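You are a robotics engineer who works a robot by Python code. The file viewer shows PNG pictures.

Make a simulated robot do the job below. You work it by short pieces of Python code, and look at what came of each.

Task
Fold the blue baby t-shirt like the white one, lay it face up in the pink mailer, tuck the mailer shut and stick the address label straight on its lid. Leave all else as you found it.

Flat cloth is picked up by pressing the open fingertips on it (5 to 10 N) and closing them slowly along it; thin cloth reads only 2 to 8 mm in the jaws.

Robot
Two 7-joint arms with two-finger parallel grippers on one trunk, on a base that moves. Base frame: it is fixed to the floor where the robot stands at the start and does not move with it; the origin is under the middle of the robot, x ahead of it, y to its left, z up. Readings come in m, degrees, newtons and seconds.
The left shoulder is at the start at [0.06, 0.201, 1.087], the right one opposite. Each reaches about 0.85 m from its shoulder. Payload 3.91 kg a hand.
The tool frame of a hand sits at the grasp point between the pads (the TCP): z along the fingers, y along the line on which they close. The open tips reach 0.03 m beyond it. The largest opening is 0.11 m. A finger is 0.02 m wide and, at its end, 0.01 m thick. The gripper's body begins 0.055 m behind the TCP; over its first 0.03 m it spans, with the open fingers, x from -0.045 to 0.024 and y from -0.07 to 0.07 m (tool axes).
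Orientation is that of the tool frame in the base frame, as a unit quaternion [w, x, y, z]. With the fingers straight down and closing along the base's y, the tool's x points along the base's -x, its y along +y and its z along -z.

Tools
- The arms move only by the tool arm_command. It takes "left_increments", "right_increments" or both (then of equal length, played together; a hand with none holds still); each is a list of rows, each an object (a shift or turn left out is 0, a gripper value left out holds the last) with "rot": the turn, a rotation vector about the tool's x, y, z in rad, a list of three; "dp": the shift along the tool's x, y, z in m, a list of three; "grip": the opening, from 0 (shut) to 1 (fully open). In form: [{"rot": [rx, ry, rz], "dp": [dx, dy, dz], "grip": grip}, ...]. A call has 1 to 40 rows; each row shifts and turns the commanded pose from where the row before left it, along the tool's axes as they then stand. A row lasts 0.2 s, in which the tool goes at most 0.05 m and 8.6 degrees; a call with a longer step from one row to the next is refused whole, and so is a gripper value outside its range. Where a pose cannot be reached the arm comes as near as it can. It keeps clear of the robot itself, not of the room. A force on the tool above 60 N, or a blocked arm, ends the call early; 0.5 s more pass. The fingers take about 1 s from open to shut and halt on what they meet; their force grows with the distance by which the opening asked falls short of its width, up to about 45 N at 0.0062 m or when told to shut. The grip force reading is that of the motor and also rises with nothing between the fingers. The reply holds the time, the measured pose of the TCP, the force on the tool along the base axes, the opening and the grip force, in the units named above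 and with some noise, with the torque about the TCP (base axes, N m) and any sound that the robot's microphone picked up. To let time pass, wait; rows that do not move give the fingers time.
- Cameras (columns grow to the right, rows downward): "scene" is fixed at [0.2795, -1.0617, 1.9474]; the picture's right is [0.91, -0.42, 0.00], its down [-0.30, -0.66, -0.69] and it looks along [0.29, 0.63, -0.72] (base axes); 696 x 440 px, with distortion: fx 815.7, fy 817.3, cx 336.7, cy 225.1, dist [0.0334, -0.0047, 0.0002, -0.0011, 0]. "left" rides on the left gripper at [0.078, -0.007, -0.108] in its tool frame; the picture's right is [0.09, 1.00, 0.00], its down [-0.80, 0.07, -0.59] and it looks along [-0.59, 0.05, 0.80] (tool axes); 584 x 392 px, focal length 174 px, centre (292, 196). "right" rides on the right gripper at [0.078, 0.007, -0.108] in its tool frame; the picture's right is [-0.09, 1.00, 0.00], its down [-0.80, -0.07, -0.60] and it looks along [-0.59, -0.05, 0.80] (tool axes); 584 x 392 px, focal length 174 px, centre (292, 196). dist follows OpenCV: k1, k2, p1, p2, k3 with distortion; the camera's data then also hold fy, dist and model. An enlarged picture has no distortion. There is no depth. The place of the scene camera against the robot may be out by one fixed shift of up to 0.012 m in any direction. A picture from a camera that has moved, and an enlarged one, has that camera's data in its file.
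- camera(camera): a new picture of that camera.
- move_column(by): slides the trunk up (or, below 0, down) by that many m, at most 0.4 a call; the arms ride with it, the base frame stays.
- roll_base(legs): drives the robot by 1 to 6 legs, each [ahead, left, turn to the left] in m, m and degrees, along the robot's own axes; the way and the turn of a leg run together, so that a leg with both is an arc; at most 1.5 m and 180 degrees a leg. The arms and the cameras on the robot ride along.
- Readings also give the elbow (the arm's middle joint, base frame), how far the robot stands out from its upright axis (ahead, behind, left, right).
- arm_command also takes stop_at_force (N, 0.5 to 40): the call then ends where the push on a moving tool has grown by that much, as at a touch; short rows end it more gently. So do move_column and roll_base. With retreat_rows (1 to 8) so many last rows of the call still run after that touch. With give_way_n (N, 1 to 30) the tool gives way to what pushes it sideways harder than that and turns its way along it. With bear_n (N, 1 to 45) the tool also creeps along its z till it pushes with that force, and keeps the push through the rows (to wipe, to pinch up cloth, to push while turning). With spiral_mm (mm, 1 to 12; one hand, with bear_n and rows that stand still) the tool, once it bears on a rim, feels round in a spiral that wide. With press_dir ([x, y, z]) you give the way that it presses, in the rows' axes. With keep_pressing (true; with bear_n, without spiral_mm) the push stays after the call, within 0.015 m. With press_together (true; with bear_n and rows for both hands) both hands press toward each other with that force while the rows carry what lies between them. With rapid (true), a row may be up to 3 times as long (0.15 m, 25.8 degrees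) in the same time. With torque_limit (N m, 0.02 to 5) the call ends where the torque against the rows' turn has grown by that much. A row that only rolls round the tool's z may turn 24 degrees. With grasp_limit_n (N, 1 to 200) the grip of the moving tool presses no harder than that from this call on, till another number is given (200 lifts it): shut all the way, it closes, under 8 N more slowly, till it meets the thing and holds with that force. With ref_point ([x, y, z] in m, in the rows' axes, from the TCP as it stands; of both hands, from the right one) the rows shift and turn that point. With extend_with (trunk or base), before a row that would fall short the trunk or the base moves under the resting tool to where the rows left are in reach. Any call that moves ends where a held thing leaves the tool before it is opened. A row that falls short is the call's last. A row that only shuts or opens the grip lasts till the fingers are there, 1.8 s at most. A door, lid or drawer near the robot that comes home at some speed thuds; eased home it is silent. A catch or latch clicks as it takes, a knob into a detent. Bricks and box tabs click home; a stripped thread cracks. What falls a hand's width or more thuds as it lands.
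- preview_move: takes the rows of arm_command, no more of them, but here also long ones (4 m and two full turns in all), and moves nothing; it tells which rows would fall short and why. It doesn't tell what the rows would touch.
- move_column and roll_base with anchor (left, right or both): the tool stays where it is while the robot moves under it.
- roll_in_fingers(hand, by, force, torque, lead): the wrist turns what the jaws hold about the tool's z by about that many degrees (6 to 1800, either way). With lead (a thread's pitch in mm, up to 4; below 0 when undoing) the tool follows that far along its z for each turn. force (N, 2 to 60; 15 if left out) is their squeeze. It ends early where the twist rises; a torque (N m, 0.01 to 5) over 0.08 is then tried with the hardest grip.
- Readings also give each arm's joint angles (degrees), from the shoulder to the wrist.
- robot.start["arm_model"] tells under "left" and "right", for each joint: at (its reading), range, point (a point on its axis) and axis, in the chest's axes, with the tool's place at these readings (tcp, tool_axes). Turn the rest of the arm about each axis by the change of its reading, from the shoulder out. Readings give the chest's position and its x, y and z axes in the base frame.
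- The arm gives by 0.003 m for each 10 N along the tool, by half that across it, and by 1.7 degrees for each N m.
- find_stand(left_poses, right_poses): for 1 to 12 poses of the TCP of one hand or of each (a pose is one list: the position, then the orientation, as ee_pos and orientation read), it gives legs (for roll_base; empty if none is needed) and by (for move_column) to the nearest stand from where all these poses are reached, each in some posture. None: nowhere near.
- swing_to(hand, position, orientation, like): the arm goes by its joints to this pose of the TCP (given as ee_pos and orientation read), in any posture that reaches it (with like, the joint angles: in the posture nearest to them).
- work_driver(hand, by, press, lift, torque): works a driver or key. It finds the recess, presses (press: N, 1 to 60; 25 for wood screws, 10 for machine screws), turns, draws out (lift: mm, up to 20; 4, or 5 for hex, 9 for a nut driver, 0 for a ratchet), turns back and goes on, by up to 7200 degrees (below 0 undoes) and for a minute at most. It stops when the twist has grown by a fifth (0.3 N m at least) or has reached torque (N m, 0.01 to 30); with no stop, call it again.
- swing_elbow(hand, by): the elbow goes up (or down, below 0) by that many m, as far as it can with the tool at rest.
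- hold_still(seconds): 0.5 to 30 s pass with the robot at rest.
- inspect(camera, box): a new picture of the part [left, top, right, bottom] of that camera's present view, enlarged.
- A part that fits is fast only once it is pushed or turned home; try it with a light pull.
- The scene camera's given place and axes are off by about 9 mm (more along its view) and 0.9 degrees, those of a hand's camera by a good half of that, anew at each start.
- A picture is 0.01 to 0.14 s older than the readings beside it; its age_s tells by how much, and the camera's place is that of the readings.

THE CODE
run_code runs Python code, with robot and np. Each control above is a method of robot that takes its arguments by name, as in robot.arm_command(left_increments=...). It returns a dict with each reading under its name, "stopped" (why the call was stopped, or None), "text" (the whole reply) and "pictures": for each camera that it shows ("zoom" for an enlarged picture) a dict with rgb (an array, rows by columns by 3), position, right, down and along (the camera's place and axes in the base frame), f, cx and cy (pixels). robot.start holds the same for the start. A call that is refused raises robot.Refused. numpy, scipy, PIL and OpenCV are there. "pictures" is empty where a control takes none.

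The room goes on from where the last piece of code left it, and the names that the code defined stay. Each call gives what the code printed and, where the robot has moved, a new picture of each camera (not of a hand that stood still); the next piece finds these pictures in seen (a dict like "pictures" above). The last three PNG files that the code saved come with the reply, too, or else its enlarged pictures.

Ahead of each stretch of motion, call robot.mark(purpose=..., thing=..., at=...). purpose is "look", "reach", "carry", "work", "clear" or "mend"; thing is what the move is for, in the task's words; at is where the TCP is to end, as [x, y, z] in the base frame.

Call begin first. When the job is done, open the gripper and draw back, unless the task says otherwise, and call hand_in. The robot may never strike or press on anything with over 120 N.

Request:
begin()

```text
The code runs in /workdir/runs/start0.
time: 0.0
left_ee_pos: [0.4305, 0.1137, 1.0678]
left_orientation: [0.0, 0.0, 1.0, 0.0]
left_wrist_force: [0.0, 0.0, 0.0]
left_torque: [0.0, 0.0, 0.0]
left_opening: 0.11
left_grip_force: 0.1
left_joint angles: [-19.8, 23.0, 2.2, 99.0, -21.1, 67.2, 31.8]
left_elbow: [0.185, 0.266, 1.394]
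right_ee_pos: [0.3021, -0.5022, 1.1101]
right_orientation: [-0.001, 0.0, 1.0, 0.0]
right_wrist_force: [0.0, 0.0, 0.0]
right_torque: [0.0, 0.0, 0.0]
right_opening: 0.11
right_grip_force: 0.0
right_joint angles: [41.9, 0.6, 1.7, 93.1, -15.9, 73.7, -37.4]
right_elbow: [0.063, -0.32, 1.404]
trunk travel left (down, up): [-0.531, 0.059]
robot x, y, heading: [-0.0019, 0.0004, 0.0]
stands out: [0.48, 0.29, 0.33, 0.57]
chest position: [0.0014, -0.0008, 1.0867]
chest axes: [[1.0, 0.0, -0.0013], [0.0, 1.0, 0.0007], [0.0013, -0.0007, 1.0]]
at 0 s; pictures: scene, right, left
```

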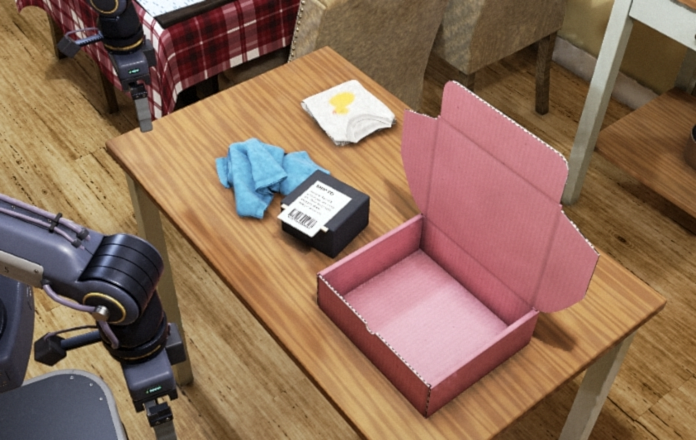

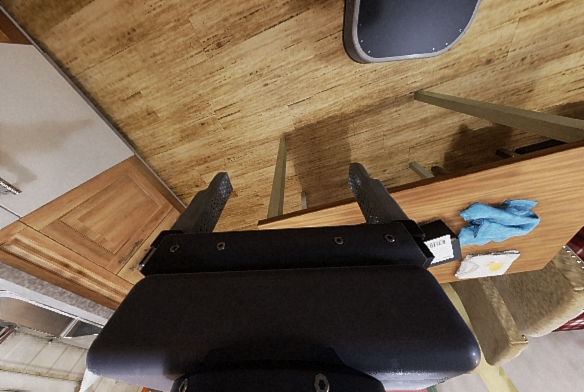

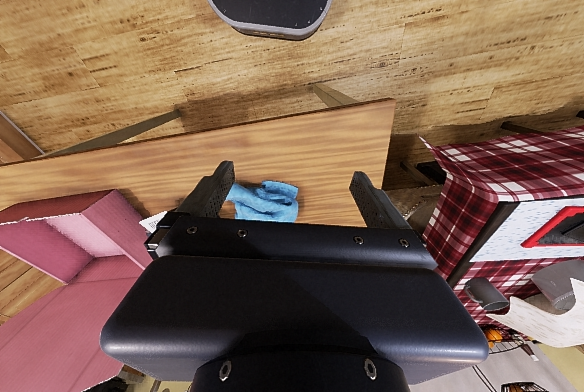

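```python
print(robot.start.keys())
for k,v in robot.start['pictures'].items():
    print(k,{a:(b if a!='rgb' else b.shape) for a,b in v.items()})
print(robot.start['arm_model'])
from PIL import Image
import cv2
z1=robot.inspect(camera='scene',box=[290,70,410,160])
z2=robot.inspect(camera='scene',box=[200,125,380,265])
z3=robot.inspect(camera='scene',box=[300,70,620,430])
print({a:(b if a!='rgb' else b.shape) for a,b in z1['pictures']['zoom'].items()})
print(z1['text'])
```

```text
dict_keys(['stopped', 'text', 'time', 'left_ee_pos', 'left_orientation', 'left_wrist_force', 'left_torque', 'left_opening', 'left_grip_force', 'left_joint angles', 'left_elbow', 'right_ee_pos', 'right_orientation', 'right_wrist_force', 'right_torque', 'right_opening', 'right_grip_force', 'right_joint angles', 'right_elbow', 'trunk travel left (down, up)', 'robot x, y, heading', 'stands out', 'chest position', 'chest axes', 'pictures', 'arm_model'])
scene {'position': array([ 0.2795, -1.0617,  1.9474]), 'right': array([ 0.9082, -0.4186,  0.    ]), 'down': array([-0.3032, -0.6577, -0.6896]), 'along': array([ 0.2887,  0.6263, -0.7242]), 'f': 815.7, 'cx': 336.7, 'cy': 225.1, 'fy': 817.3, 'dist': array([ 0.0334, -0.0047,  0.0002, -0.0011,  0.    ]), 'model': 'radial', 'age_s': 0.024, 'rgb': (440, 696, 3)}
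right {'position': array([ 0.2244, -0.4949,  1.2186]), 'right': array([ 8.760e-02,  9.961e-01, -2.000e-04]), 'down': array([ 0.8014, -0.0702,  0.5941]), 'along': array([ 0.5918, -0.0521, -0.8044]), 'f': 173.8, 'cx': 292.0, 'cy': 196.0, 'age_s': 0.036, 'rgb': (392, 584, 3)}
left {'position': array([0.3519, 0.1068, 1.1765]), 'right': array([-8.780e-02,  9.962e-01, -2.000e-04]), 'down': array([0.8012, 0.0707, 0.5943]), 'along': array([ 0.592 ,  0.0519, -0.8042]), 'f': 173.8, 'cx': 292.0, 'cy': 196.0, 'age_s': 0.04, 'rgb': (392, 584, 3)}
{'left': {'at': [-19.8, 23.05, 2.24, 99.02, -21.15, 67.15, 31.76], 'range': [[-129.0, 129.0], [-84.0, 118.0], [-147.0, 147.0], [2.0, 152.0], [-164.0, 164.0], [-115.0, 115.0], [-172.0, 172.0]], 'point': [[0.0588, 0.1469, -0.151], [0.0586, 0.2022, 0.0002], [0.0958, 0.2216, 0.0925], [0.1827, 0.267, 0.3078], [0.261, 0.2185, 0.2692], [0.4273, 0.1154, 0.1873], [0.4274, 0.1153, 0.1173]], 'axis': [[-0.0012, 0.3436, 0.9391], [0.3391, 0.8836, -0.3228], [-0.3672, -0.1916, -0.9102], [0.3727, 0.8663, -0.3327], [-0.7841, 0.4857, 0.3863], [0.5266, 0.8501, 0.0001], [-0.0019, 0.0011, 1.0]], 'slides': [False, False, False, False, False, False, False], 'tcp': [0.4277, 0.1152, -0.0177], 'tool_axes': [[-1.0, 0.0004, -0.0019], [0.0004, 1.0, -0.0011], [0.0019, -0.0011, -1.0]]}, 'right': {'at': [41.89, 0.6, 1.7, 93.06, -15.85, 73.67, -37.42], 'range': [[-129.0, 129.0], [-84.0, 118.0], [-147.0, 147.0], [2.0, 152.0], [-164.0, 164.0], [-115.0, 115.0], [-172.0, 172.0]], 'point': [[0.0588, -0.1456, -0.1508], [0.0586, -0.2006, 0.0004], [0.0592, -0.236, 0.0955], [0.0608, -0.3185, 0.3172], [0.1369, -0.3767, 0.2893], [0.2988, -0.5005, 0.2301], [0.2989, -0.5006, 0.1601]], 'axis': [[0.0012, 0.3422, -0.9396], [0.6673, 0.6995, 0.2557], [0.0066, -0.3488, 0.9372], [0.645, 0.7177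, 0.2626], [0.7628, -0.5833, -0.2793], [0.6075, 0.7943, 0.0003], [0.0017, -0.001, -1.0]], 'slides': [False, False, False, False, False, False, False], 'tcp': [0.2991, -0.5007, 0.0251], 'tool_axes': [[-1.0, -0.0002, -0.0017], [-0.0002, 1.0, -0.001], [0.0017, -0.001, -1.0]]}}
{'position': array([ 0.2795, -1.0617,  1.9474]), 'right': array([ 0.9082, -0.4186,  0.    ]), 'down': array([-0.3032, -0.6577, -0.6896]), 'along': array([ 0.2887,  0.6263, -0.7242]), 'f': 4007.1, 'cx': 282.5, 'cy': 759.7, 'age_s': 0.024, 'rgb': (441, 696, 3)}
4.91 times; it has an f, cx and cy of its own
at 0 s; pictures: 002_zoom.png, 003_zoom.png, 004_zoom.png
```

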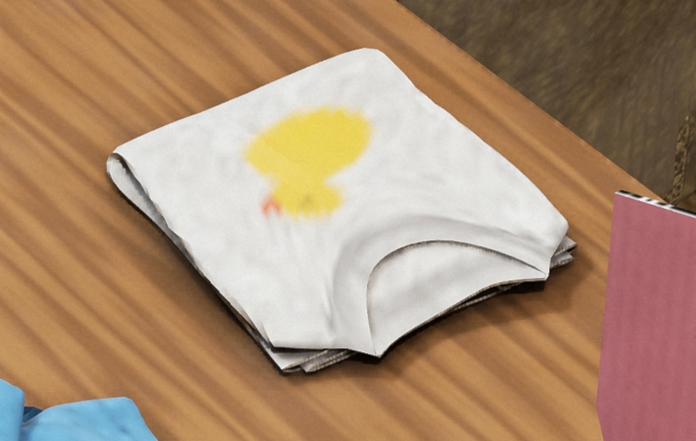

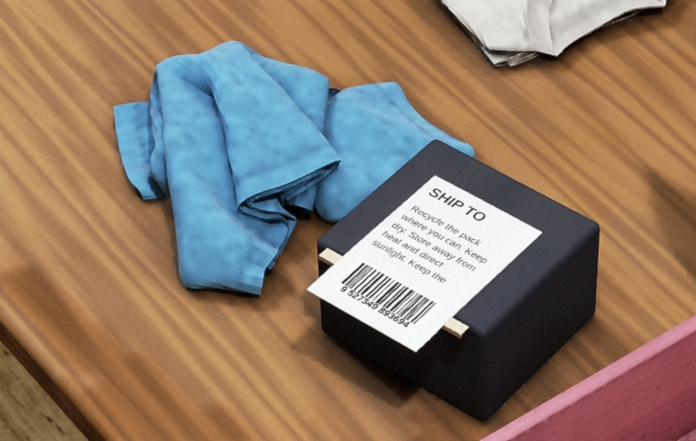

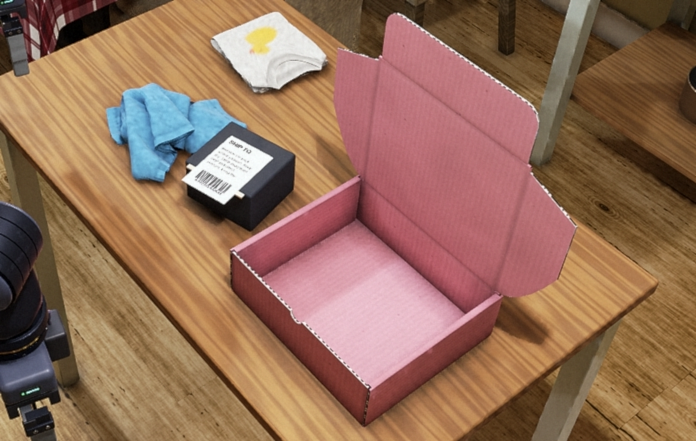

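```python
z4=robot.inspect(camera='scene',box=[305,250,450,425])
z5=robot.inspect(camera='scene',box=[390,70,610,330])
z6=robot.inspect(camera='left',box=[130,80,420,260])
z7=robot.inspect(camera='right',box=[400,170,584,300])
import os
print(os.listdir('.'))
```

```text
['now.json', '.link', '.new', '.mark', '.shown', 'printed.txt', 'pics']
at 0 s; pictures: 006_zoom.png, 007_zoom.png, 008_zoom.png
```

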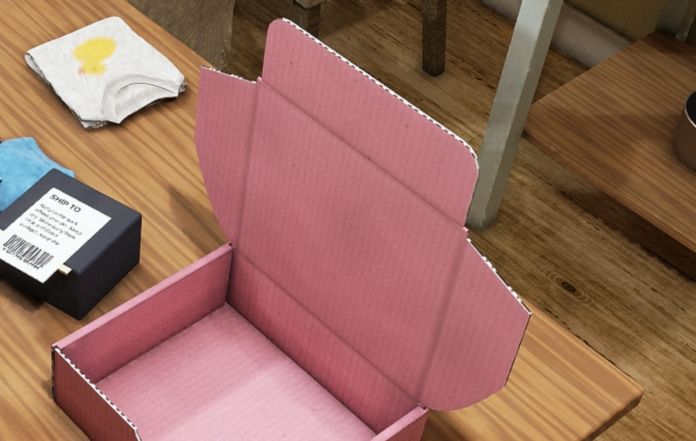

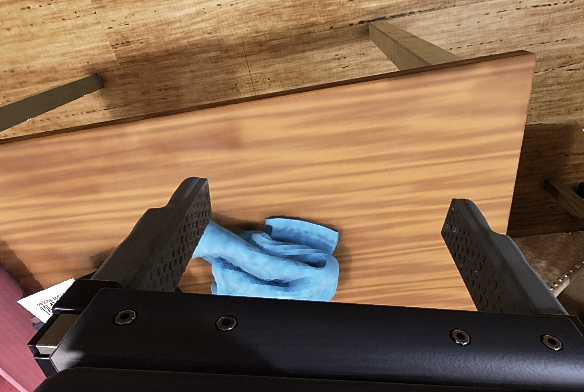

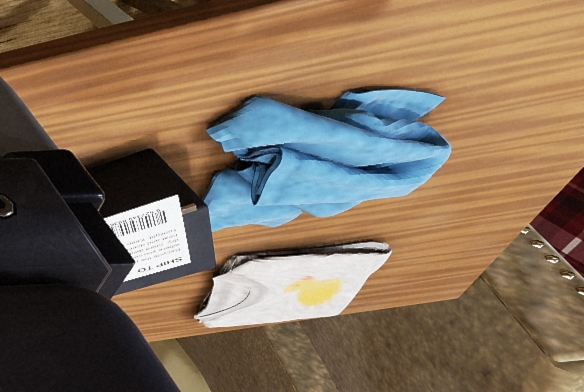

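```python
def ray(p,u,v):
    if 'dist' in p and p.get('dist') is not None:
        K=np.array([[p['f'],0,p['cx']],[0,p.get('fy',p['f']),p['cy']],[0,0,1]])
        x,y=cv2.undistortPoints(np.array([[[u,v]]],float),K,np.array(p['dist'],float))[0,0]
    else:
        x=(u-p['cx'])/p['f']; y=(v-p['cy'])/p.get('fy',p['f'])
    d=np.array(p['along'])+x*np.array(p['right'])+y*np.array(p['down'])
    return np.array(p['position'],float), d/np.linalg.norm(d)
def onz(p,u,v,z):
    o,d=ray(p,u,v); return o+d*(z-o[2])/d[2]
def tri(*obs):
    A=np.zeros((3,3));b=np.zeros(3);R=[]
    for p,u,v in obs:
        o,d=ray(p,u,v);M=np.eye(3)-np.outer(d,d);A+=M;b+=M@o;R.append((o,M))
    X=np.linalg.solve(A,b)
    return X,[round(float(np.linalg.norm(M@(X-o))),4) for o,M in R]
def proj(p,X):
    X=np.atleast_2d(np.array(X,float))-np.array(p['position'])
    c=np.stack([X@np.array(p['right']),X@np.array(p['down']),X@np.array(p['along'])],1)
    x=c[:,0]/c[:,2];y=c[:,1]/c[:,2]
    if p.get('dist') is not None:
        k1,k2,p1,p2,k3=p['dist'];r2=x*x+y*y;g=1+k1*r2+k2*r2*r2+k3*r2**3
        x,y=x*g+2*p1*x*y+p2*(r2+2*x*x),y*g+p1*(r2+2*y*y)+2*p2*x*y
    return np.stack([p['cx']+p['f']*x,p['cy']+p.get('fy',p['f'])*y],1)
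np.set_printoptions(precision=4,suppress=True)
S0=robot.start['pictures']['scene'];L0=robot.start['pictures']['left'];R0=robot.start['pictures']['right']
Z=lambda r:r['pictures']['zoom']
print('near left corner',tri((S0,106,143),(Z(z6),535,55)))
print('far left corner',tri((S0,327,46),(Z(z7),461,297)))
print('duck eye', tri((Z(z1),270,207),(Z(z7),287,289)))
print('label corner', tri((Z(z2),307,290),(Z(z7),178,195),(Z(z6),17,299)))
print('label corner', tri((Z(z2),435,175),(Z(z7),190,262)))
print('blue tip', tri((Z(z2),113,106),(Z(z7),445,98),(Z(z6),339,232)))
Image.fromarray(Z(z4)['rgb']).save('a.png')
```

```text
near left corner (array([0.3809, 0.2719, 0.8687]), [0.0027, 0.0027])
far left corner (array([0.9467, 0.4386, 0.8368]), [0.001, 0.001])
duck eye (array([0.8355, 0.1394, 0.8813]), [0.0116, 0.0116])
label corner (array([ 0.5893, -0.1436,  0.9474]), [0.0056, 0.0139, 0.0093])
label corner (array([ 0.7044, -0.0634,  0.9205]), [0.0047, 0.0047])
blue tip (array([0.5696, 0.141 , 0.8555]), [0.0064, 0.005, 0.0044])
at 0 s; pictures: a.png
```

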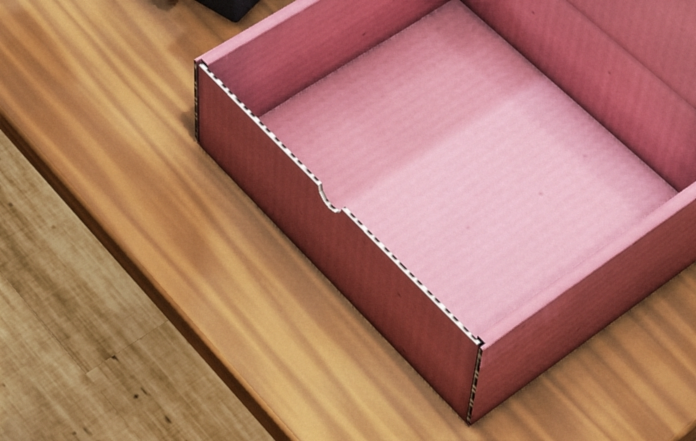

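```python
from PIL import ImageDraw
def topview(p,z,x0,x1,y0,y1,res=0.001,grid=0.05,name='top.png'):
    # up = +x, left=+y
    xs=np.arange(x1,x0,-res);ys=np.arange(y1,y0,-res)
    X,Y=np.meshgrid(xs,ys,indexing='ij')
    P=np.stack([X.ravel(),Y.ravel(),np.full(X.size,z)],1)
    uv=proj(p,P).astype(np.float32).reshape(X.shape+(2,))
    im=cv2.remap(np.ascontiguousarray(p['rgb']),uv[...,0],uv[...,1],cv2.INTER_CUBIC)
    I=Image.fromarray(im);D=ImageDraw.Draw(I,'RGBA')
    if grid:
        for x in np.arange(np.ceil(x0/grid)*grid,x1,grid):
            r=(x1-x)/res;D.line([(0,r),(I.width,r)],fill=(255,255,255,60));D.text((2,r),'%.2f'%x,fill=(255,255,0,255))
        for y in np.arange(np.ceil(y0/grid)*grid,y1,grid):
            c=(y1-y)/res;D.line([(c,0),(c,I.height)],fill=(255,255,255,60));D.text((c+1,2),'%.2f'%y,fill=(255,255,0,255))
    if name:I.save(name)
    return I
topview(S0,0.85,0.3,1.15,-0.75,0.5,res=0.0011)
for n,(u,v) in dict(nl=(106,143),fl=(327,46),fr=(667,301)).items(): print(n,onz(S0,u,v,0.85))
print('white',[onz(Z(z1),u,v,0.862) for u,v in [(110,153),(372,47),(570,228),(277,347)]])
print('box bottom',[onz(Z(z4),u,v,0.85) for u,v in [(197,138),(470,424)]], onz(Z(z3),495,327,0.85))
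print(onz(Z(z6),535,55,0.85),onz(Z(z6),0,145,0.85),onz(Z(z6),510,230,0.85), onz(R0,259,222,0.85))
```

```text
nl [0.3853 0.2952 0.85  ]
fl [0.9386 0.4221 0.85  ]
fr [ 1.1526 -0.5091  0.85  ]
white [array([0.797, 0.241, 0.862]), array([0.9343, 0.2626, 0.862 ]), array([0.9556, 0.1109, 0.862 ]), array([0.8091, 0.0926, 0.862 ])]
box bottom [array([ 0.6097, -0.2686,  0.85  ]), array([ 0.6708, -0.5354,  0.85  ])] [ 0.9029 -0.4772  0.85  ]
[0.3798 0.2818 0.85  ] [ 0.4976 -0.1924  0.85  ] [0.5487 0.3301 0.85  ] [ 0.5825 -0.6246  0.85  ]
at 0 s; pictures: top.png
```

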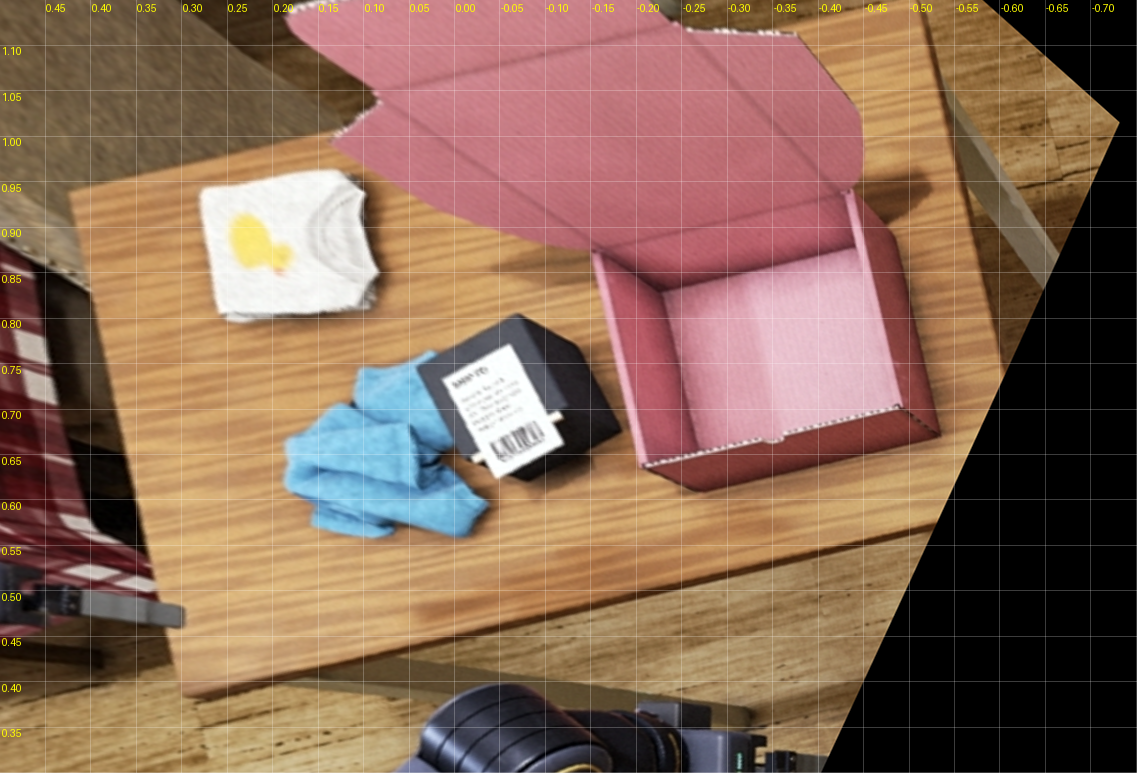

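```python
b1=robot.inspect(camera='scene',box=[210,130,335,225])
b2=robot.inspect(camera='right',box=[450,190,545,253])
b3=robot.inspect(camera='left',box=[215,168,310,232])
def enh(r,name,gam=1.0,sc=1.6):
    im=r['rgb'] if 'rgb' in r else Z(r)['rgb']
    lab=cv2.cvtColor(np.ascontiguousarray(im),cv2.COLOR_RGB2LAB)
    lab[...,0]=cv2.createCLAHE(2.5,(4,4)).apply(lab[...,0])
    o=cv2.cvtColor(lab,cv2.COLOR_LAB2RGB)
    o=cv2.resize(o,None,fx=sc,fy=sc,interpolation=cv2.INTER_CUBIC)
    Image.fromarray(o).save(name)
enh(b1,'a.png');enh(b2,'b.png');enh(b3,'c.png')
```

```text
at 0 s; pictures: a.png, b.png, c.png
```

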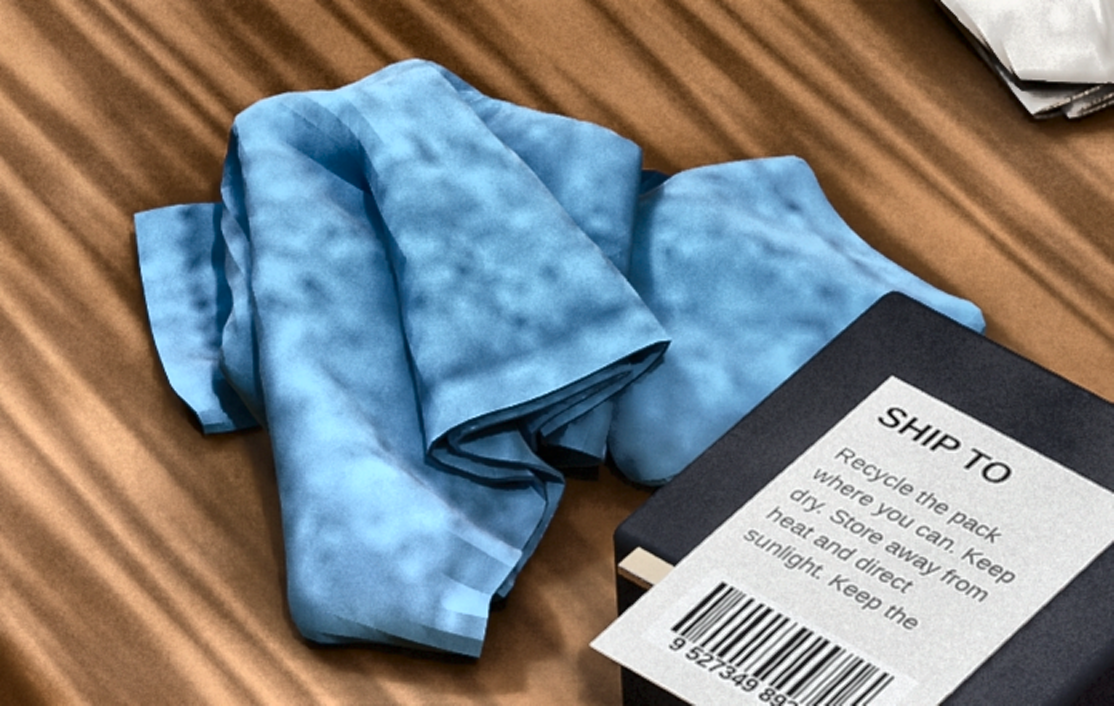

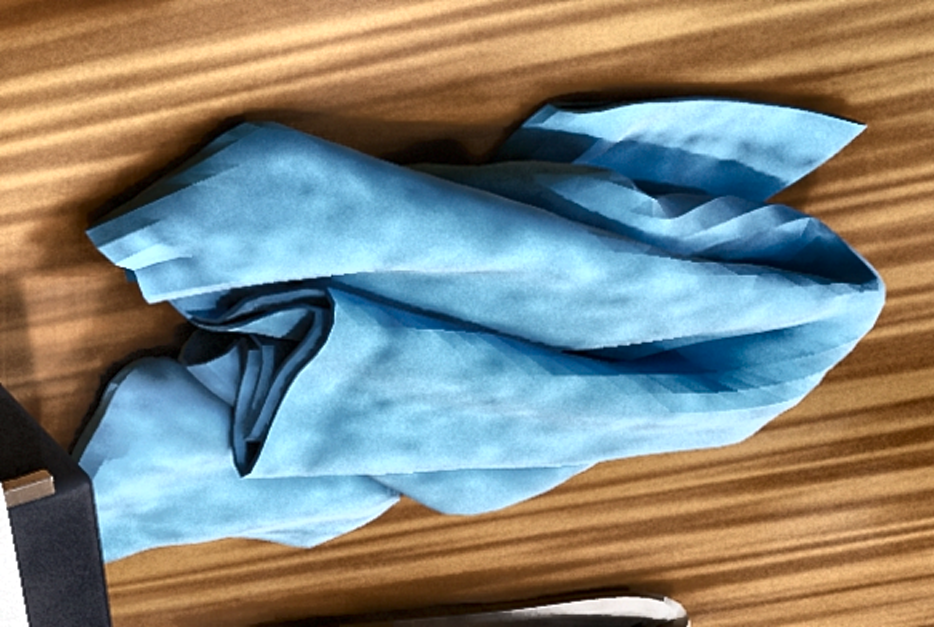

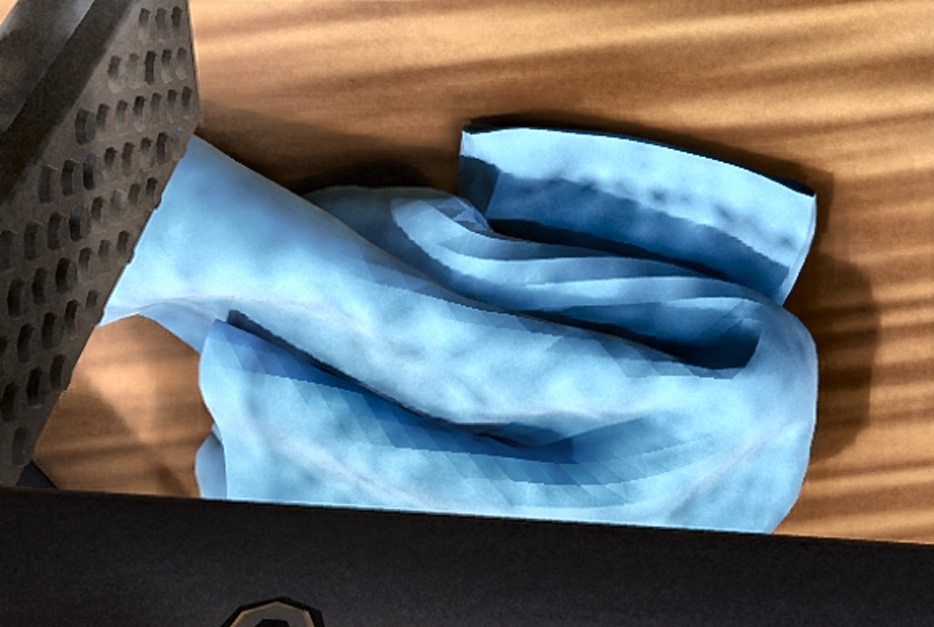

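```python
c1=robot.inspect(camera='scene',box=[0,140,300,440])
for z in (0.2,0.25,0.3,0.35):
    print(z,[onz(L0,u,v,z)[:2] for u,v in [(213,12),(245,33),(290,37),(330,5)]],[onz(R0,u,v,z)[:2] for u,v in [(348,50),(370,60),(440,52),(478,5)]],[onz(S0,u,v,z)[:2] for u,v in [(60,371),(100,380),(125,435)]])
print('leg foot NL',onz(L0,316,85,0),onz(S0,186,383,0),onz(R0,417,95,0))
print('leg foot NR',onz(L0,180,112,0),onz(R0,284,133,0))
print(tri((L0,316,86),(S0,186,383),(R0,417,95)))
```

```text
0.2 [array([ 0.2045, -0.2173]), array([ 0.2546, -0.0967]), array([0.2505, 0.0892]), array([0.1457, 0.2355])] [array([ 0.1828, -0.2387]), array([ 0.2276, -0.1339]), array([0.2263, 0.1761]), array([0.088 , 0.2676])] [array([0.1322, 0.2814]), array([0.2167, 0.2128]), array([0.2345, 0.0373])]
0.25 [array([ 0.2121, -0.2007]), array([ 0.2596, -0.0863]), array([0.2557, 0.0901]), array([0.1563, 0.2289])] [array([ 0.1849, -0.2513]), array([ 0.2275, -0.1516]), array([0.2262, 0.1432]), array([0.0947, 0.2302])] [array([0.1365, 0.2429]), array([0.2185, 0.1763]), array([0.2358, 0.0058])]
0.3 [array([ 0.2196, -0.1841]), array([ 0.2646, -0.0759]), array([0.2609, 0.091 ]), array([0.1668, 0.2223])] [array([ 0.1869, -0.2639]), array([ 0.2273, -0.1693]), array([0.2261, 0.1102]), array([0.1014, 0.1928])] [array([0.1407, 0.2045]), array([0.2203, 0.1399]), array([ 0.2371, -0.0256])]
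0.35 [array([ 0.2272, -0.1675]), array([ 0.2695, -0.0655]), array([0.2661, 0.0919]), array([0.1774, 0.2157])] [array([ 0.189 , -0.2765]), array([ 0.2271, -0.1871]), array([0.226 , 0.0773]), array([0.1081, 0.1553])] [array([0.1449, 0.1661]), array([0.2221, 0.1034]), array([ 0.2384, -0.0571])]
leg foot NL [0.4197 0.2502 0.    ] [0.4228 0.2487 0.    ] [0.4248 0.2524 0.    ]
leg foot NR [ 0.6337 -0.5662  0.    ] [ 0.5796 -0.5815  0.    ]
(array([ 0.4241,  0.2512, -0.001 ]), [0.0004, 0.0019, 0.0017])
at 0 s; pictures: 012_zoom.png
```

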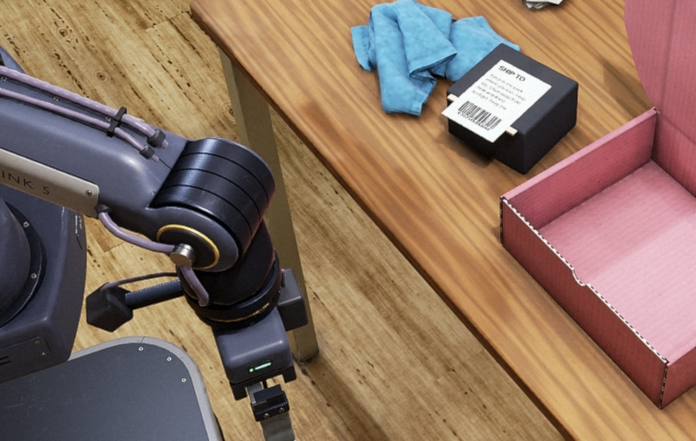

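```python
robot.mark(purpose='reach',thing='blue baby t-shirt',at=[0.55,0.22,1.068])
r=robot.roll_base(legs=[[0.16,-0.01,13.3]])
print(r['text'])
TH=np.radians(13.3);U=np.array([np.cos(TH),np.sin(TH),0]);V=np.array([-np.sin(TH),np.cos(TH),0]);UP=np.array([0,0,1.])
O=np.array([0.381,0.285,0.])
def W(u,v,z): return O+u*U+v*V+z*UP
def T(X):
    X=np.array(X,float)-O; return np.array([X@U,X@V,X[2]])
```

```text
time: 2.0
left_ee_pos: [0.5506, 0.2186, 1.0677]
left_orientation: [-0.001, -0.117, 0.993, 0.001]
left_wrist_force: [-0.1, 0.0, -0.1]
left_torque: [0.0, -0.01, 0.0]
left_opening: 0.11
left_grip_force: 0.1
left_joint angles: [-19.8, 23.1, 2.2, 99.0, -21.2, 67.2, 31.8]
left_elbow: [0.276, 0.31, 1.394]
right_ee_pos: [0.5684, -0.4103, 1.1102]
right_orientation: [-0.001, -0.117, 0.993, 0.001]
right_wrist_force: [0.1, -0.1, 0.0]
right_torque: [0.01, 0.01, 0.02]
right_opening: 0.11
right_grip_force: 0.1
right_joint angles: [41.9, 0.7, 1.7, 93.0, -15.9, 73.8, -37.4]
right_elbow: [0.293, -0.288, 1.404]
trunk travel left (down, up): [-0.531, 0.059]
robot x, y, heading: [0.1582, 0.0109, 13.5]
stands out: [0.48, 0.29, 0.33, 0.57]
chest position: [0.1597, 0.008, 1.0867]
chest axes: [[0.9728, 0.2316, -0.0012], [-0.2316, 0.9728, 0.0007], [0.0013, -0.0004, 1.0]]
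at 2 s; pictures: scene, right, left
```

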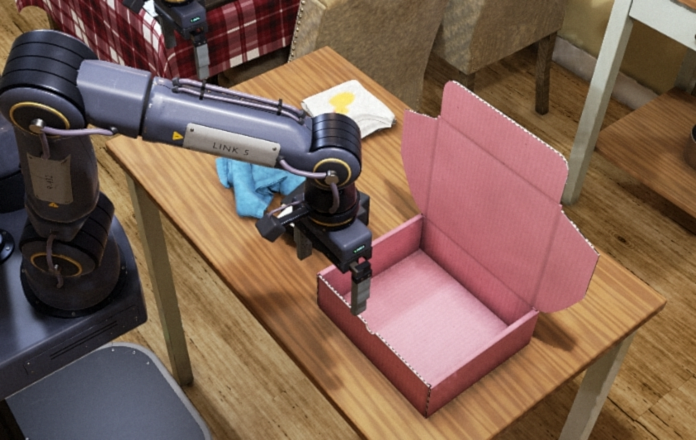

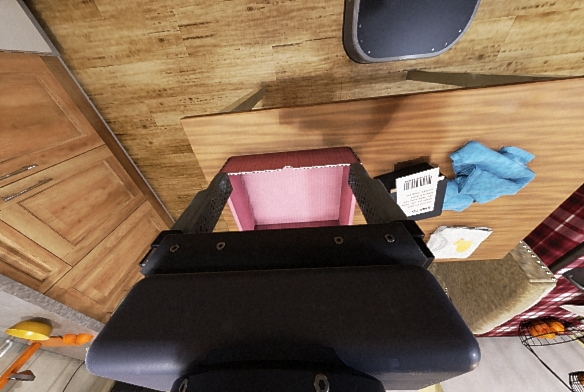

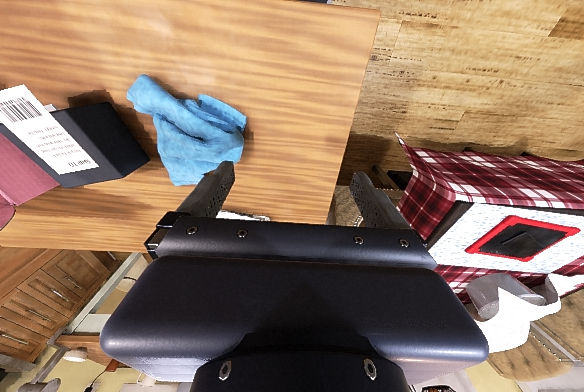

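```python
S1,L1,R1=seen['scene'],seen['left'],seen['right']
d1=robot.inspect(camera='left',box=[100,60,290,195])
d2=robot.inspect(camera='right',box=[420,125,555,220])
d3=robot.inspect(camera='right',box=[415,215,505,275])
d4=robot.inspect(camera='right',box=[210,130,375,240])
d5=robot.inspect(camera='left',box=[0,70,180,200])
d6=robot.inspect(camera='right',box=[370,150,470,225])
enh(d1,'a.png');enh(d2,'b.png');enh(d3,'c.png')
```

```text
at 2 s; pictures: a.png, b.png, c.png
```

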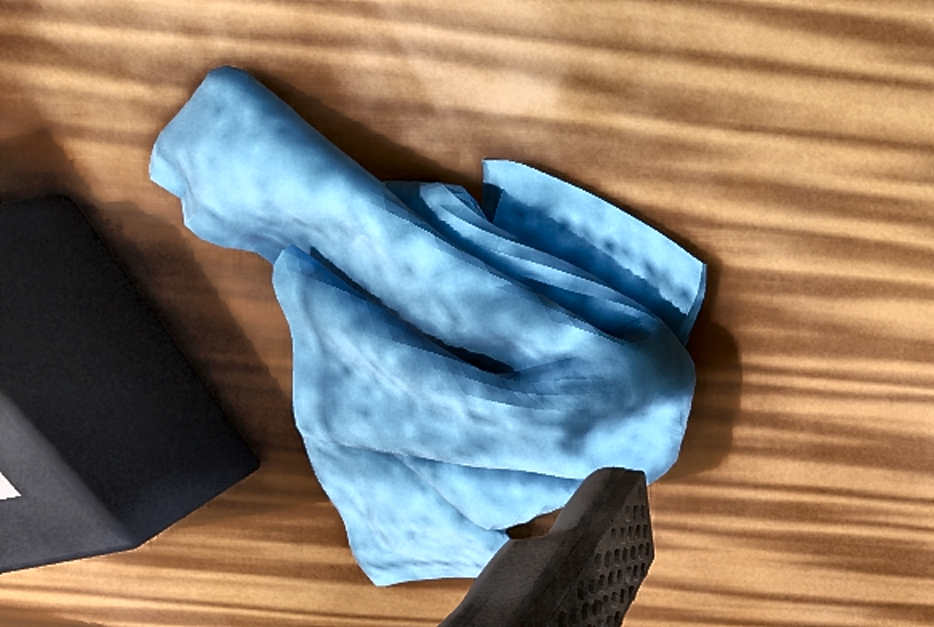

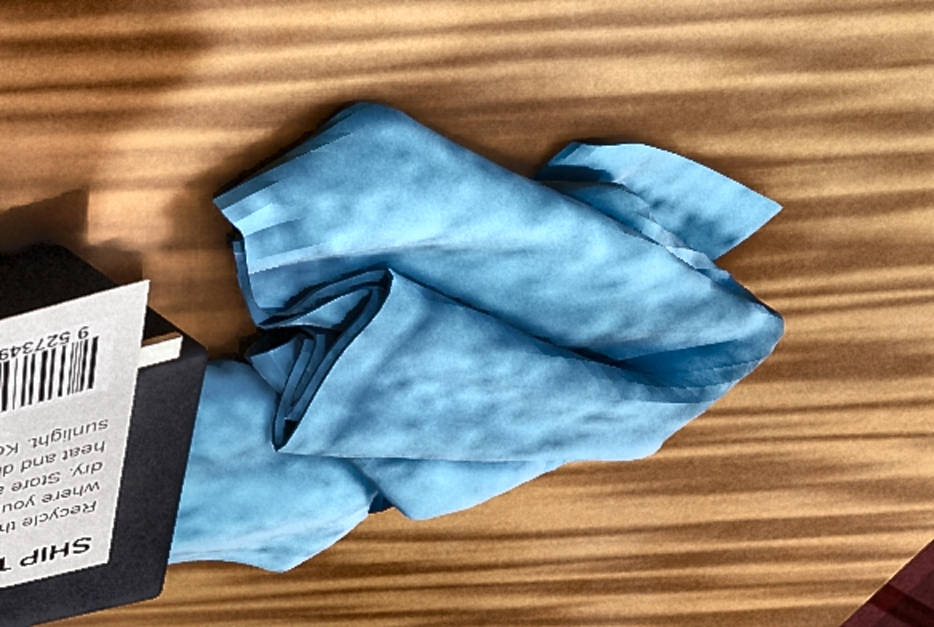

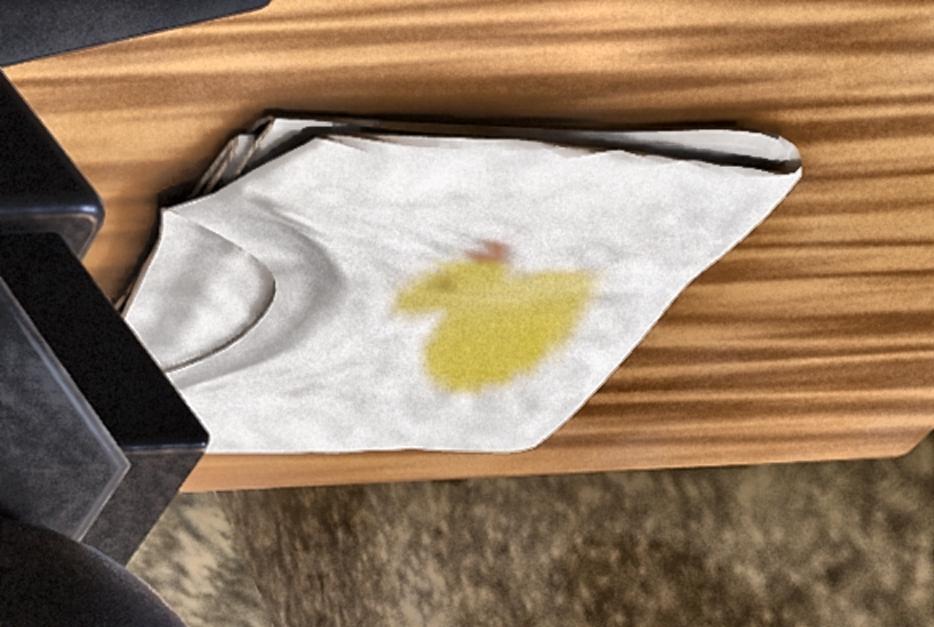

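```python
def tview(p,z,u0,u1,v0,v1,res=0.0005,grid=0.05,name='top.png',clahe=True):
    us=np.arange(u1,u0,-res);vs=np.arange(v1,v0,-res)
    A,B=np.meshgrid(us,vs,indexing='ij')
    P=O+A.ravel()[:,None]*U+B.ravel()[:,None]*V+z*UP
    uv=proj(p,P).astype(np.float32)
    dep=(P-np.array(p['position']))@np.array(p['along'])
    uv[dep<=0]=-100
    uv=uv.reshape(A.shape+(2,))
    im=cv2.remap(np.ascontiguousarray(p['rgb']),uv[...,0],uv[...,1],cv2.INTER_CUBIC)
    if clahe:
        lab=cv2.cvtColor(im,cv2.COLOR_RGB2LAB);lab[...,0]=cv2.createCLAHE(2.0,(3,3)).apply(lab[...,0]);im=cv2.cvtColor(lab,cv2.COLOR_LAB2RGB)
    I=Image.fromarray(im);D=ImageDraw.Draw(I,'RGBA')
    if grid:
        for x in np.arange(np.ceil(u0/grid)*grid,u1,grid):
            r=(u1-x)/res;D.line([(0,r),(I.width,r)],fill=(255,255,255,70));D.text((2,r),'%.2f'%x,fill=(255,255,0,255))
        for y in np.arange(np.ceil(v0/grid)*grid,v1,grid):
            c=(v1-y)/res;D.line([(c,0),(c,I.height)],fill=(255,255,255,70));D.text((c+1,2),'%.2f'%y,fill=(255,255,0,255))
    if name:I.save(name)
    return I
tview(Z(d1),0.855,0.08,0.42,-0.46,-0.12,res=0.0004,name='a.png')
tview(Z(b1),0.855,0.08,0.42,-0.46,-0.12,res=0.0004,name='b.png')
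tview(Z(d2),0.855,0.08,0.42,-0.46,-0.12,res=0.0004,name='c.png')
s=1/1.6
def t3(*o):
    X,e=tri(*o);return T(X),e
print('sleeve L corner',t3((Z(d1),706*s,265*s),(Z(d2),781*s,208*s),(Z(b2),866*s,126*s),(Z(b3),816*s,195*s),(Z(b1),135*s,213*s)))
print('sleeve R corner',t3((Z(d1),484*s,160*s),(Z(d2),577*s,143*s),(Z(b2),550*s,105*s),(Z(b3),462*s,130*s),(Z(b1),204*s,432*s)))
print('hem corner',t3((Z(d1),151*s,178*s),(Z(d2),214*s,201*s),(Z(b2),87*s,233*s),(Z(b1),480*s,655*s)))
print('hem top',t3((Z(d1),305*s,438*s),(Z(d2),277*s,452*s),(Z(b2),243*s,476*s),(Z(b1),669*s,342*s)))
print('far corner',t3((Z(d1),375*s,585*s),(Z(b1),982*s,312*s)))
print('table NL',t3((L1,379,9),(Z(z6),535,55),(S0,106,143)))
print('table NR',t3((R1,181,120),(R0,259,222)))
```

```text
sleeve L corner (array([ 0.1497, -0.1838,  0.8548]), [0.0037, 0.0018, 0.0046, 0.0034, 0.0072])
sleeve R corner (array([ 0.1224, -0.2608,  0.8492]), [0.0031, 0.0015, 0.0044, 0.0018, 0.0062])
hem corner (array([ 0.1336, -0.3744,  0.8529]), [0.0016, 0.0021, 0.004, 0.0056])
hem top (array([ 0.2194, -0.3358,  0.8818]), [0.003, 0.0012, 0.0037, 0.0054])
far corner (array([ 0.3061, -0.3486,  0.8557]), [0.0033, 0.0033])
table NL (array([-0.    , -0.0066,  0.8608]), [0.002, 0.0042, 0.0026])
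table NR (array([ 0.0132, -0.9523,  0.8221]), [0.0044, 0.0044])
at 2 s; pictures: a.png, b.png, c.png
```

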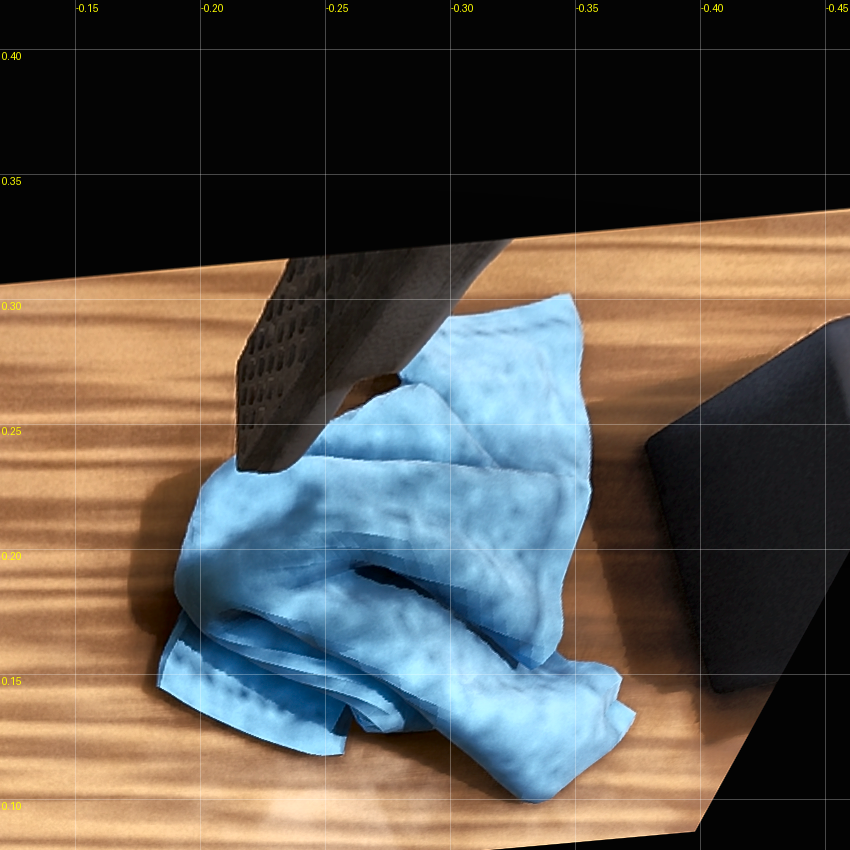

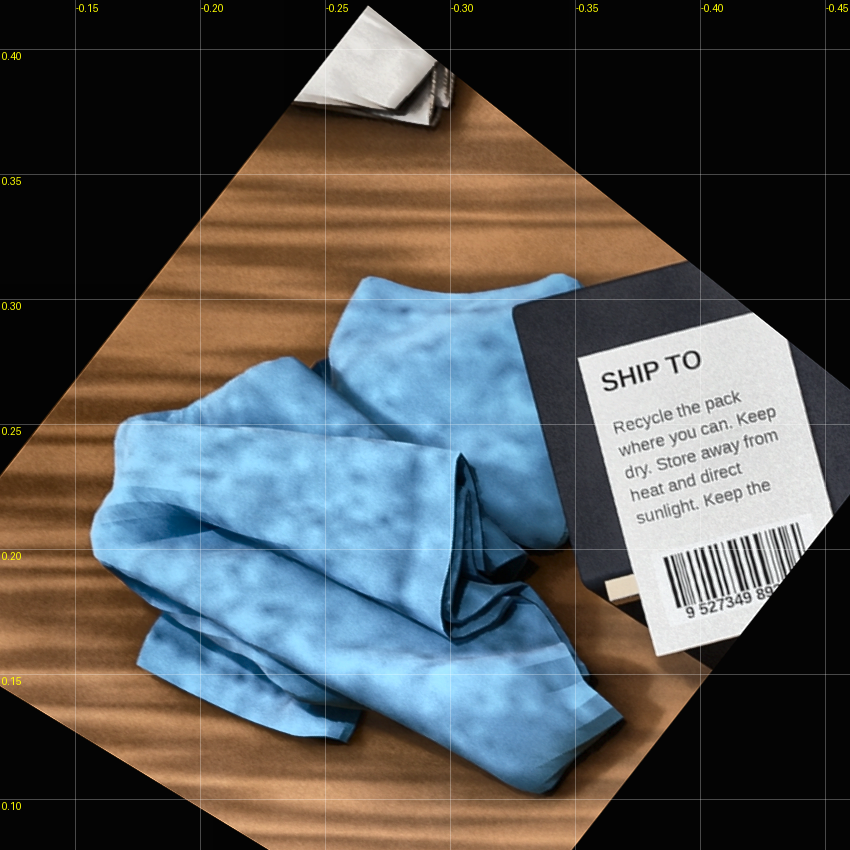

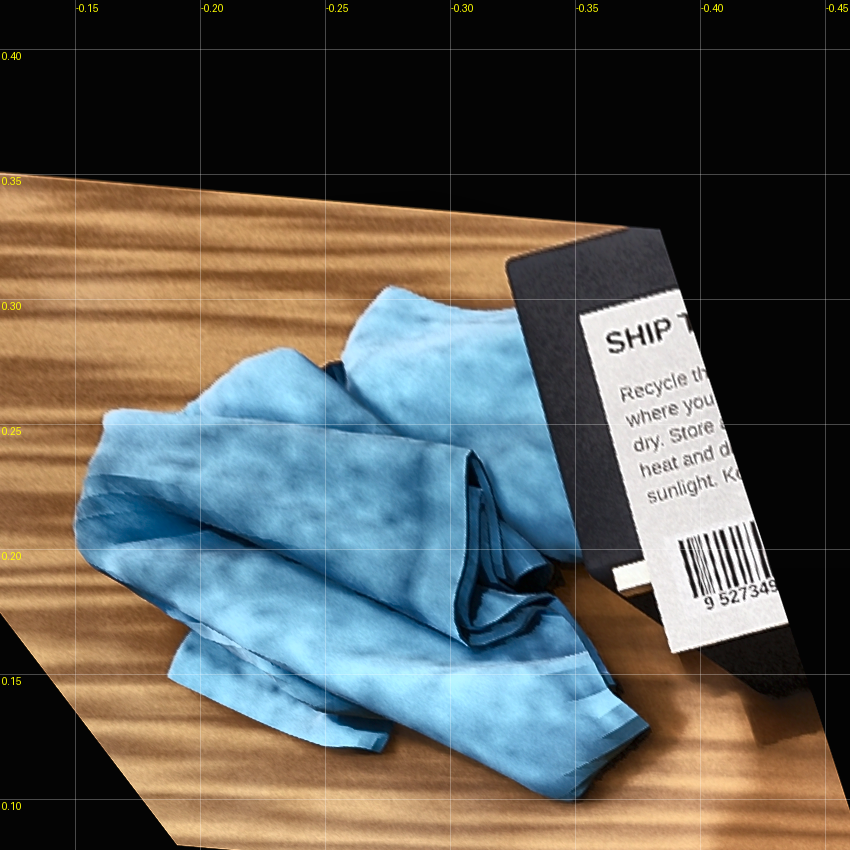

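```python
from scipy.spatial.transform import Rotation as Rot, Slerp
from scipy.interpolate import PchipInterpolator, CubicSpline
RT=np.stack([U,V,UP],1)
RDOWN=RT@np.diag([-1.,1,-1])
def ori(yaw=0,tu=0,tv=0):
    """yaw about vertical (deg, left positive); then fingers lean toward +u by tu, toward +v by tv"""
    R=Rot.from_rotvec(UP*np.radians(yaw)).as_matrix()@RDOWN
    w=np.radians(-tu)*V+np.radians(tv)*U
    return Rot.from_rotvec(w).as_matrix()@R
def q2R(q): return Rot.from_quat([q[1],q[2],q[3],q[0]]).as_matrix()
def R2q(R): q=Rot.from_matrix(R).as_quat(); return [q[3],q[0],q[1],q[2]]
last=r
def pose(h): return np.array(last[h+'_ee_pos'],float),q2R(last[h+'_orientation'])
def tip(h):
    p,R=pose(h);return T(p+0.03*R[:,2])
def K(u,v,z,R=None,g=None):
    """key pose given by the finger TIP point in table coordinates"""
    return (W(u,v,z),R,g)
def sample(h,keys,ts,n,ease=True):
    p0,R0_=pose(h)
    P=[p0+0.03*R0_[:,2]];Rs=[R0_];G=[None]
    for p,R,g in keys:
        P.append(P[-1] if p is None else p);Rs.append(Rs[-1] if R is None else R);G.append(g)
    ts=np.array([0]+list(ts),float);ts/=ts[-1]
    s=np.arange(1,n+1)/n
    if ease: s=0.5*s+0.5*(0.5-0.5*np.cos(np.pi*s))
    s=np.clip(s,0,1)
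    Pp=PchipInterpolator(ts,np.array(P))(s);Rr=Slerp(ts,Rot.from_matrix(np.array(Rs)))(s).as_matrix()
    g0=min(1,max(0,last[h+'_opening']/0.11));gs=[None]*n;gp=g0
    for i in range(1,len(ts)):
        if G[i] is not None:
            for k in range(n):
                if ts[i-1]<s[k]<=ts[i]+1e-9: gs[k]=gp+(G[i]-gp)*(s[k]-ts[i-1])/(ts[i]-ts[i-1])
            kk=[k for k in range(n) if s[k]>=ts[i]-1e-9][0]
            if gs[kk] is None: gs[kk]=G[i]
            gp=G[i]
    rows=[];p,R=p0,R0_
    for k in range(n):
        pt=Pp[k]-0.03*Rr[k][:,2]
        row={'dp':(R.T@(pt-p)).tolist(),'rot':Rot.from_matrix(R.T@Rr[k]).as_rotvec().tolist()}
        if gs[k] is not None: row['grip']=float(np.clip(gs[k],0,1))
        rows.append(row);p,R=pt,Rr[k]
    return rows
def plan(left=None,right=None,ts=None,step=0.035,ang=7.0,nmin=2,ease=True):
    ks={h:k for h,k in (('left',left),('right',right)) if k}
    if ts is None:
        m=len(next(iter(ks.values())));d=np.zeros(m)
        for h,k in ks.items():
            p,R=pose(h);p=p+0.03*R[:,2]
            for i,(pp,RR,g) in enumerate(k):
                pp=p if pp is None else pp;RR=R if RR is None else RR
                d[i]=max(d[i],np.linalg.norm(pp-p)/step,np.degrees(Rot.from_matrix(R.T@RR).magnitude())/ang,0.5);p,R=pp,RR
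        ts=np.cumsum(d)
    for n in range(nmin,81):
        out={h+'_increments':sample(h,k,ts,n,ease) for h,k in ks.items()}
        if all(np.linalg.norm(x['dp'])<=step and np.degrees(np.linalg.norm(x['rot']))<=ang for rows in out.values() for x in rows): break
    return out
def show(r=None):
    r=r or last
    print('t',r['time'],'stopped',r['stopped'])
    for h in ('left','right'):
        p,R=pose(h)
        print(' ',h,'tip',tip(h),'z',RT.T@R[:,2],'y',RT.T@R[:,1],'F',RT.T@np.array(r[h+'_wrist_force']),'open',r[h+'_opening'],'gf',r[h+'_grip_force'],'q',r[h+'_joint angles'])
    extra=[l for l in r['text'].split('\n') if not l.startswith(('left_','right_','time','trunk','robot x','stands','chest','at '))]
    if extra: print('  ',extra)
def run(pl,**kw):
    global last
    n=len(next(iter(pl.values())))
    for i in range(0,n,40):
        last=robot.arm_command(**{k:v[i:i+40] for k,v in pl.items()},**kw)
        if last['stopped']: break
    show();return last
def prev(pl):
    n=len(next(iter(pl.values())))
    x=robot.preview_move(**{k:v[:40] for k,v in pl.items()});print(n,'rows:',x['text']);return x
def mark(purpose,thing,key):
    p,R,g=key
    if R is None: R=RDOWN
    robot.mark(purpose=purpose,thing=thing,at=(p-0.03*R[:,2]).round(4).tolist())
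show()
pl=plan(left=[K(0.135,-0.20,0.96,ori(-18),0.5),K(0.14,-0.228,0.852,ori(-20),0.42)],right=[K(0.25,-0.38,1.0,ori(0),0.5),K(0.29,-0.325,0.852,ori(0),0.42)])
x=prev(pl);print(x.keys())
Image.fromarray(Z(d5)['rgb']).save('a.png');Image.fromarray(Z(d4)['rgb']).save('b.png');Image.fromarray(Z(d6)['rgb']).save('c.png')
```

```text
t 2.0 stopped None
  left tip [ 0.1497 -0.1036  1.0377] z [-0.0018  0.0022 -1.    ] y [-0.0024  1.      0.0022] F [-0.0973  0.023  -0.1   ] open 0.11 gf 0.1 q [-19.8, 23.1, 2.2, 99.0, -21.2, 67.2, 31.8]
  right tip [ 0.0224 -0.7197  1.0802] z [-0.0018  0.0022 -1.    ] y [-0.0024  1.      0.0022] F [ 0.0743 -0.1203  0.    ] open 0.11 gf 0.1 q [41.9, 0.7, 1.7, 93.0, -15.9, 73.8, -37.4]
22 rows: every row is in reach
dict_keys(['stopped', 'text', 'every row is in reach', 'pictures'])
at 2 s; pictures: scene, a.png, b.png, c.png
```

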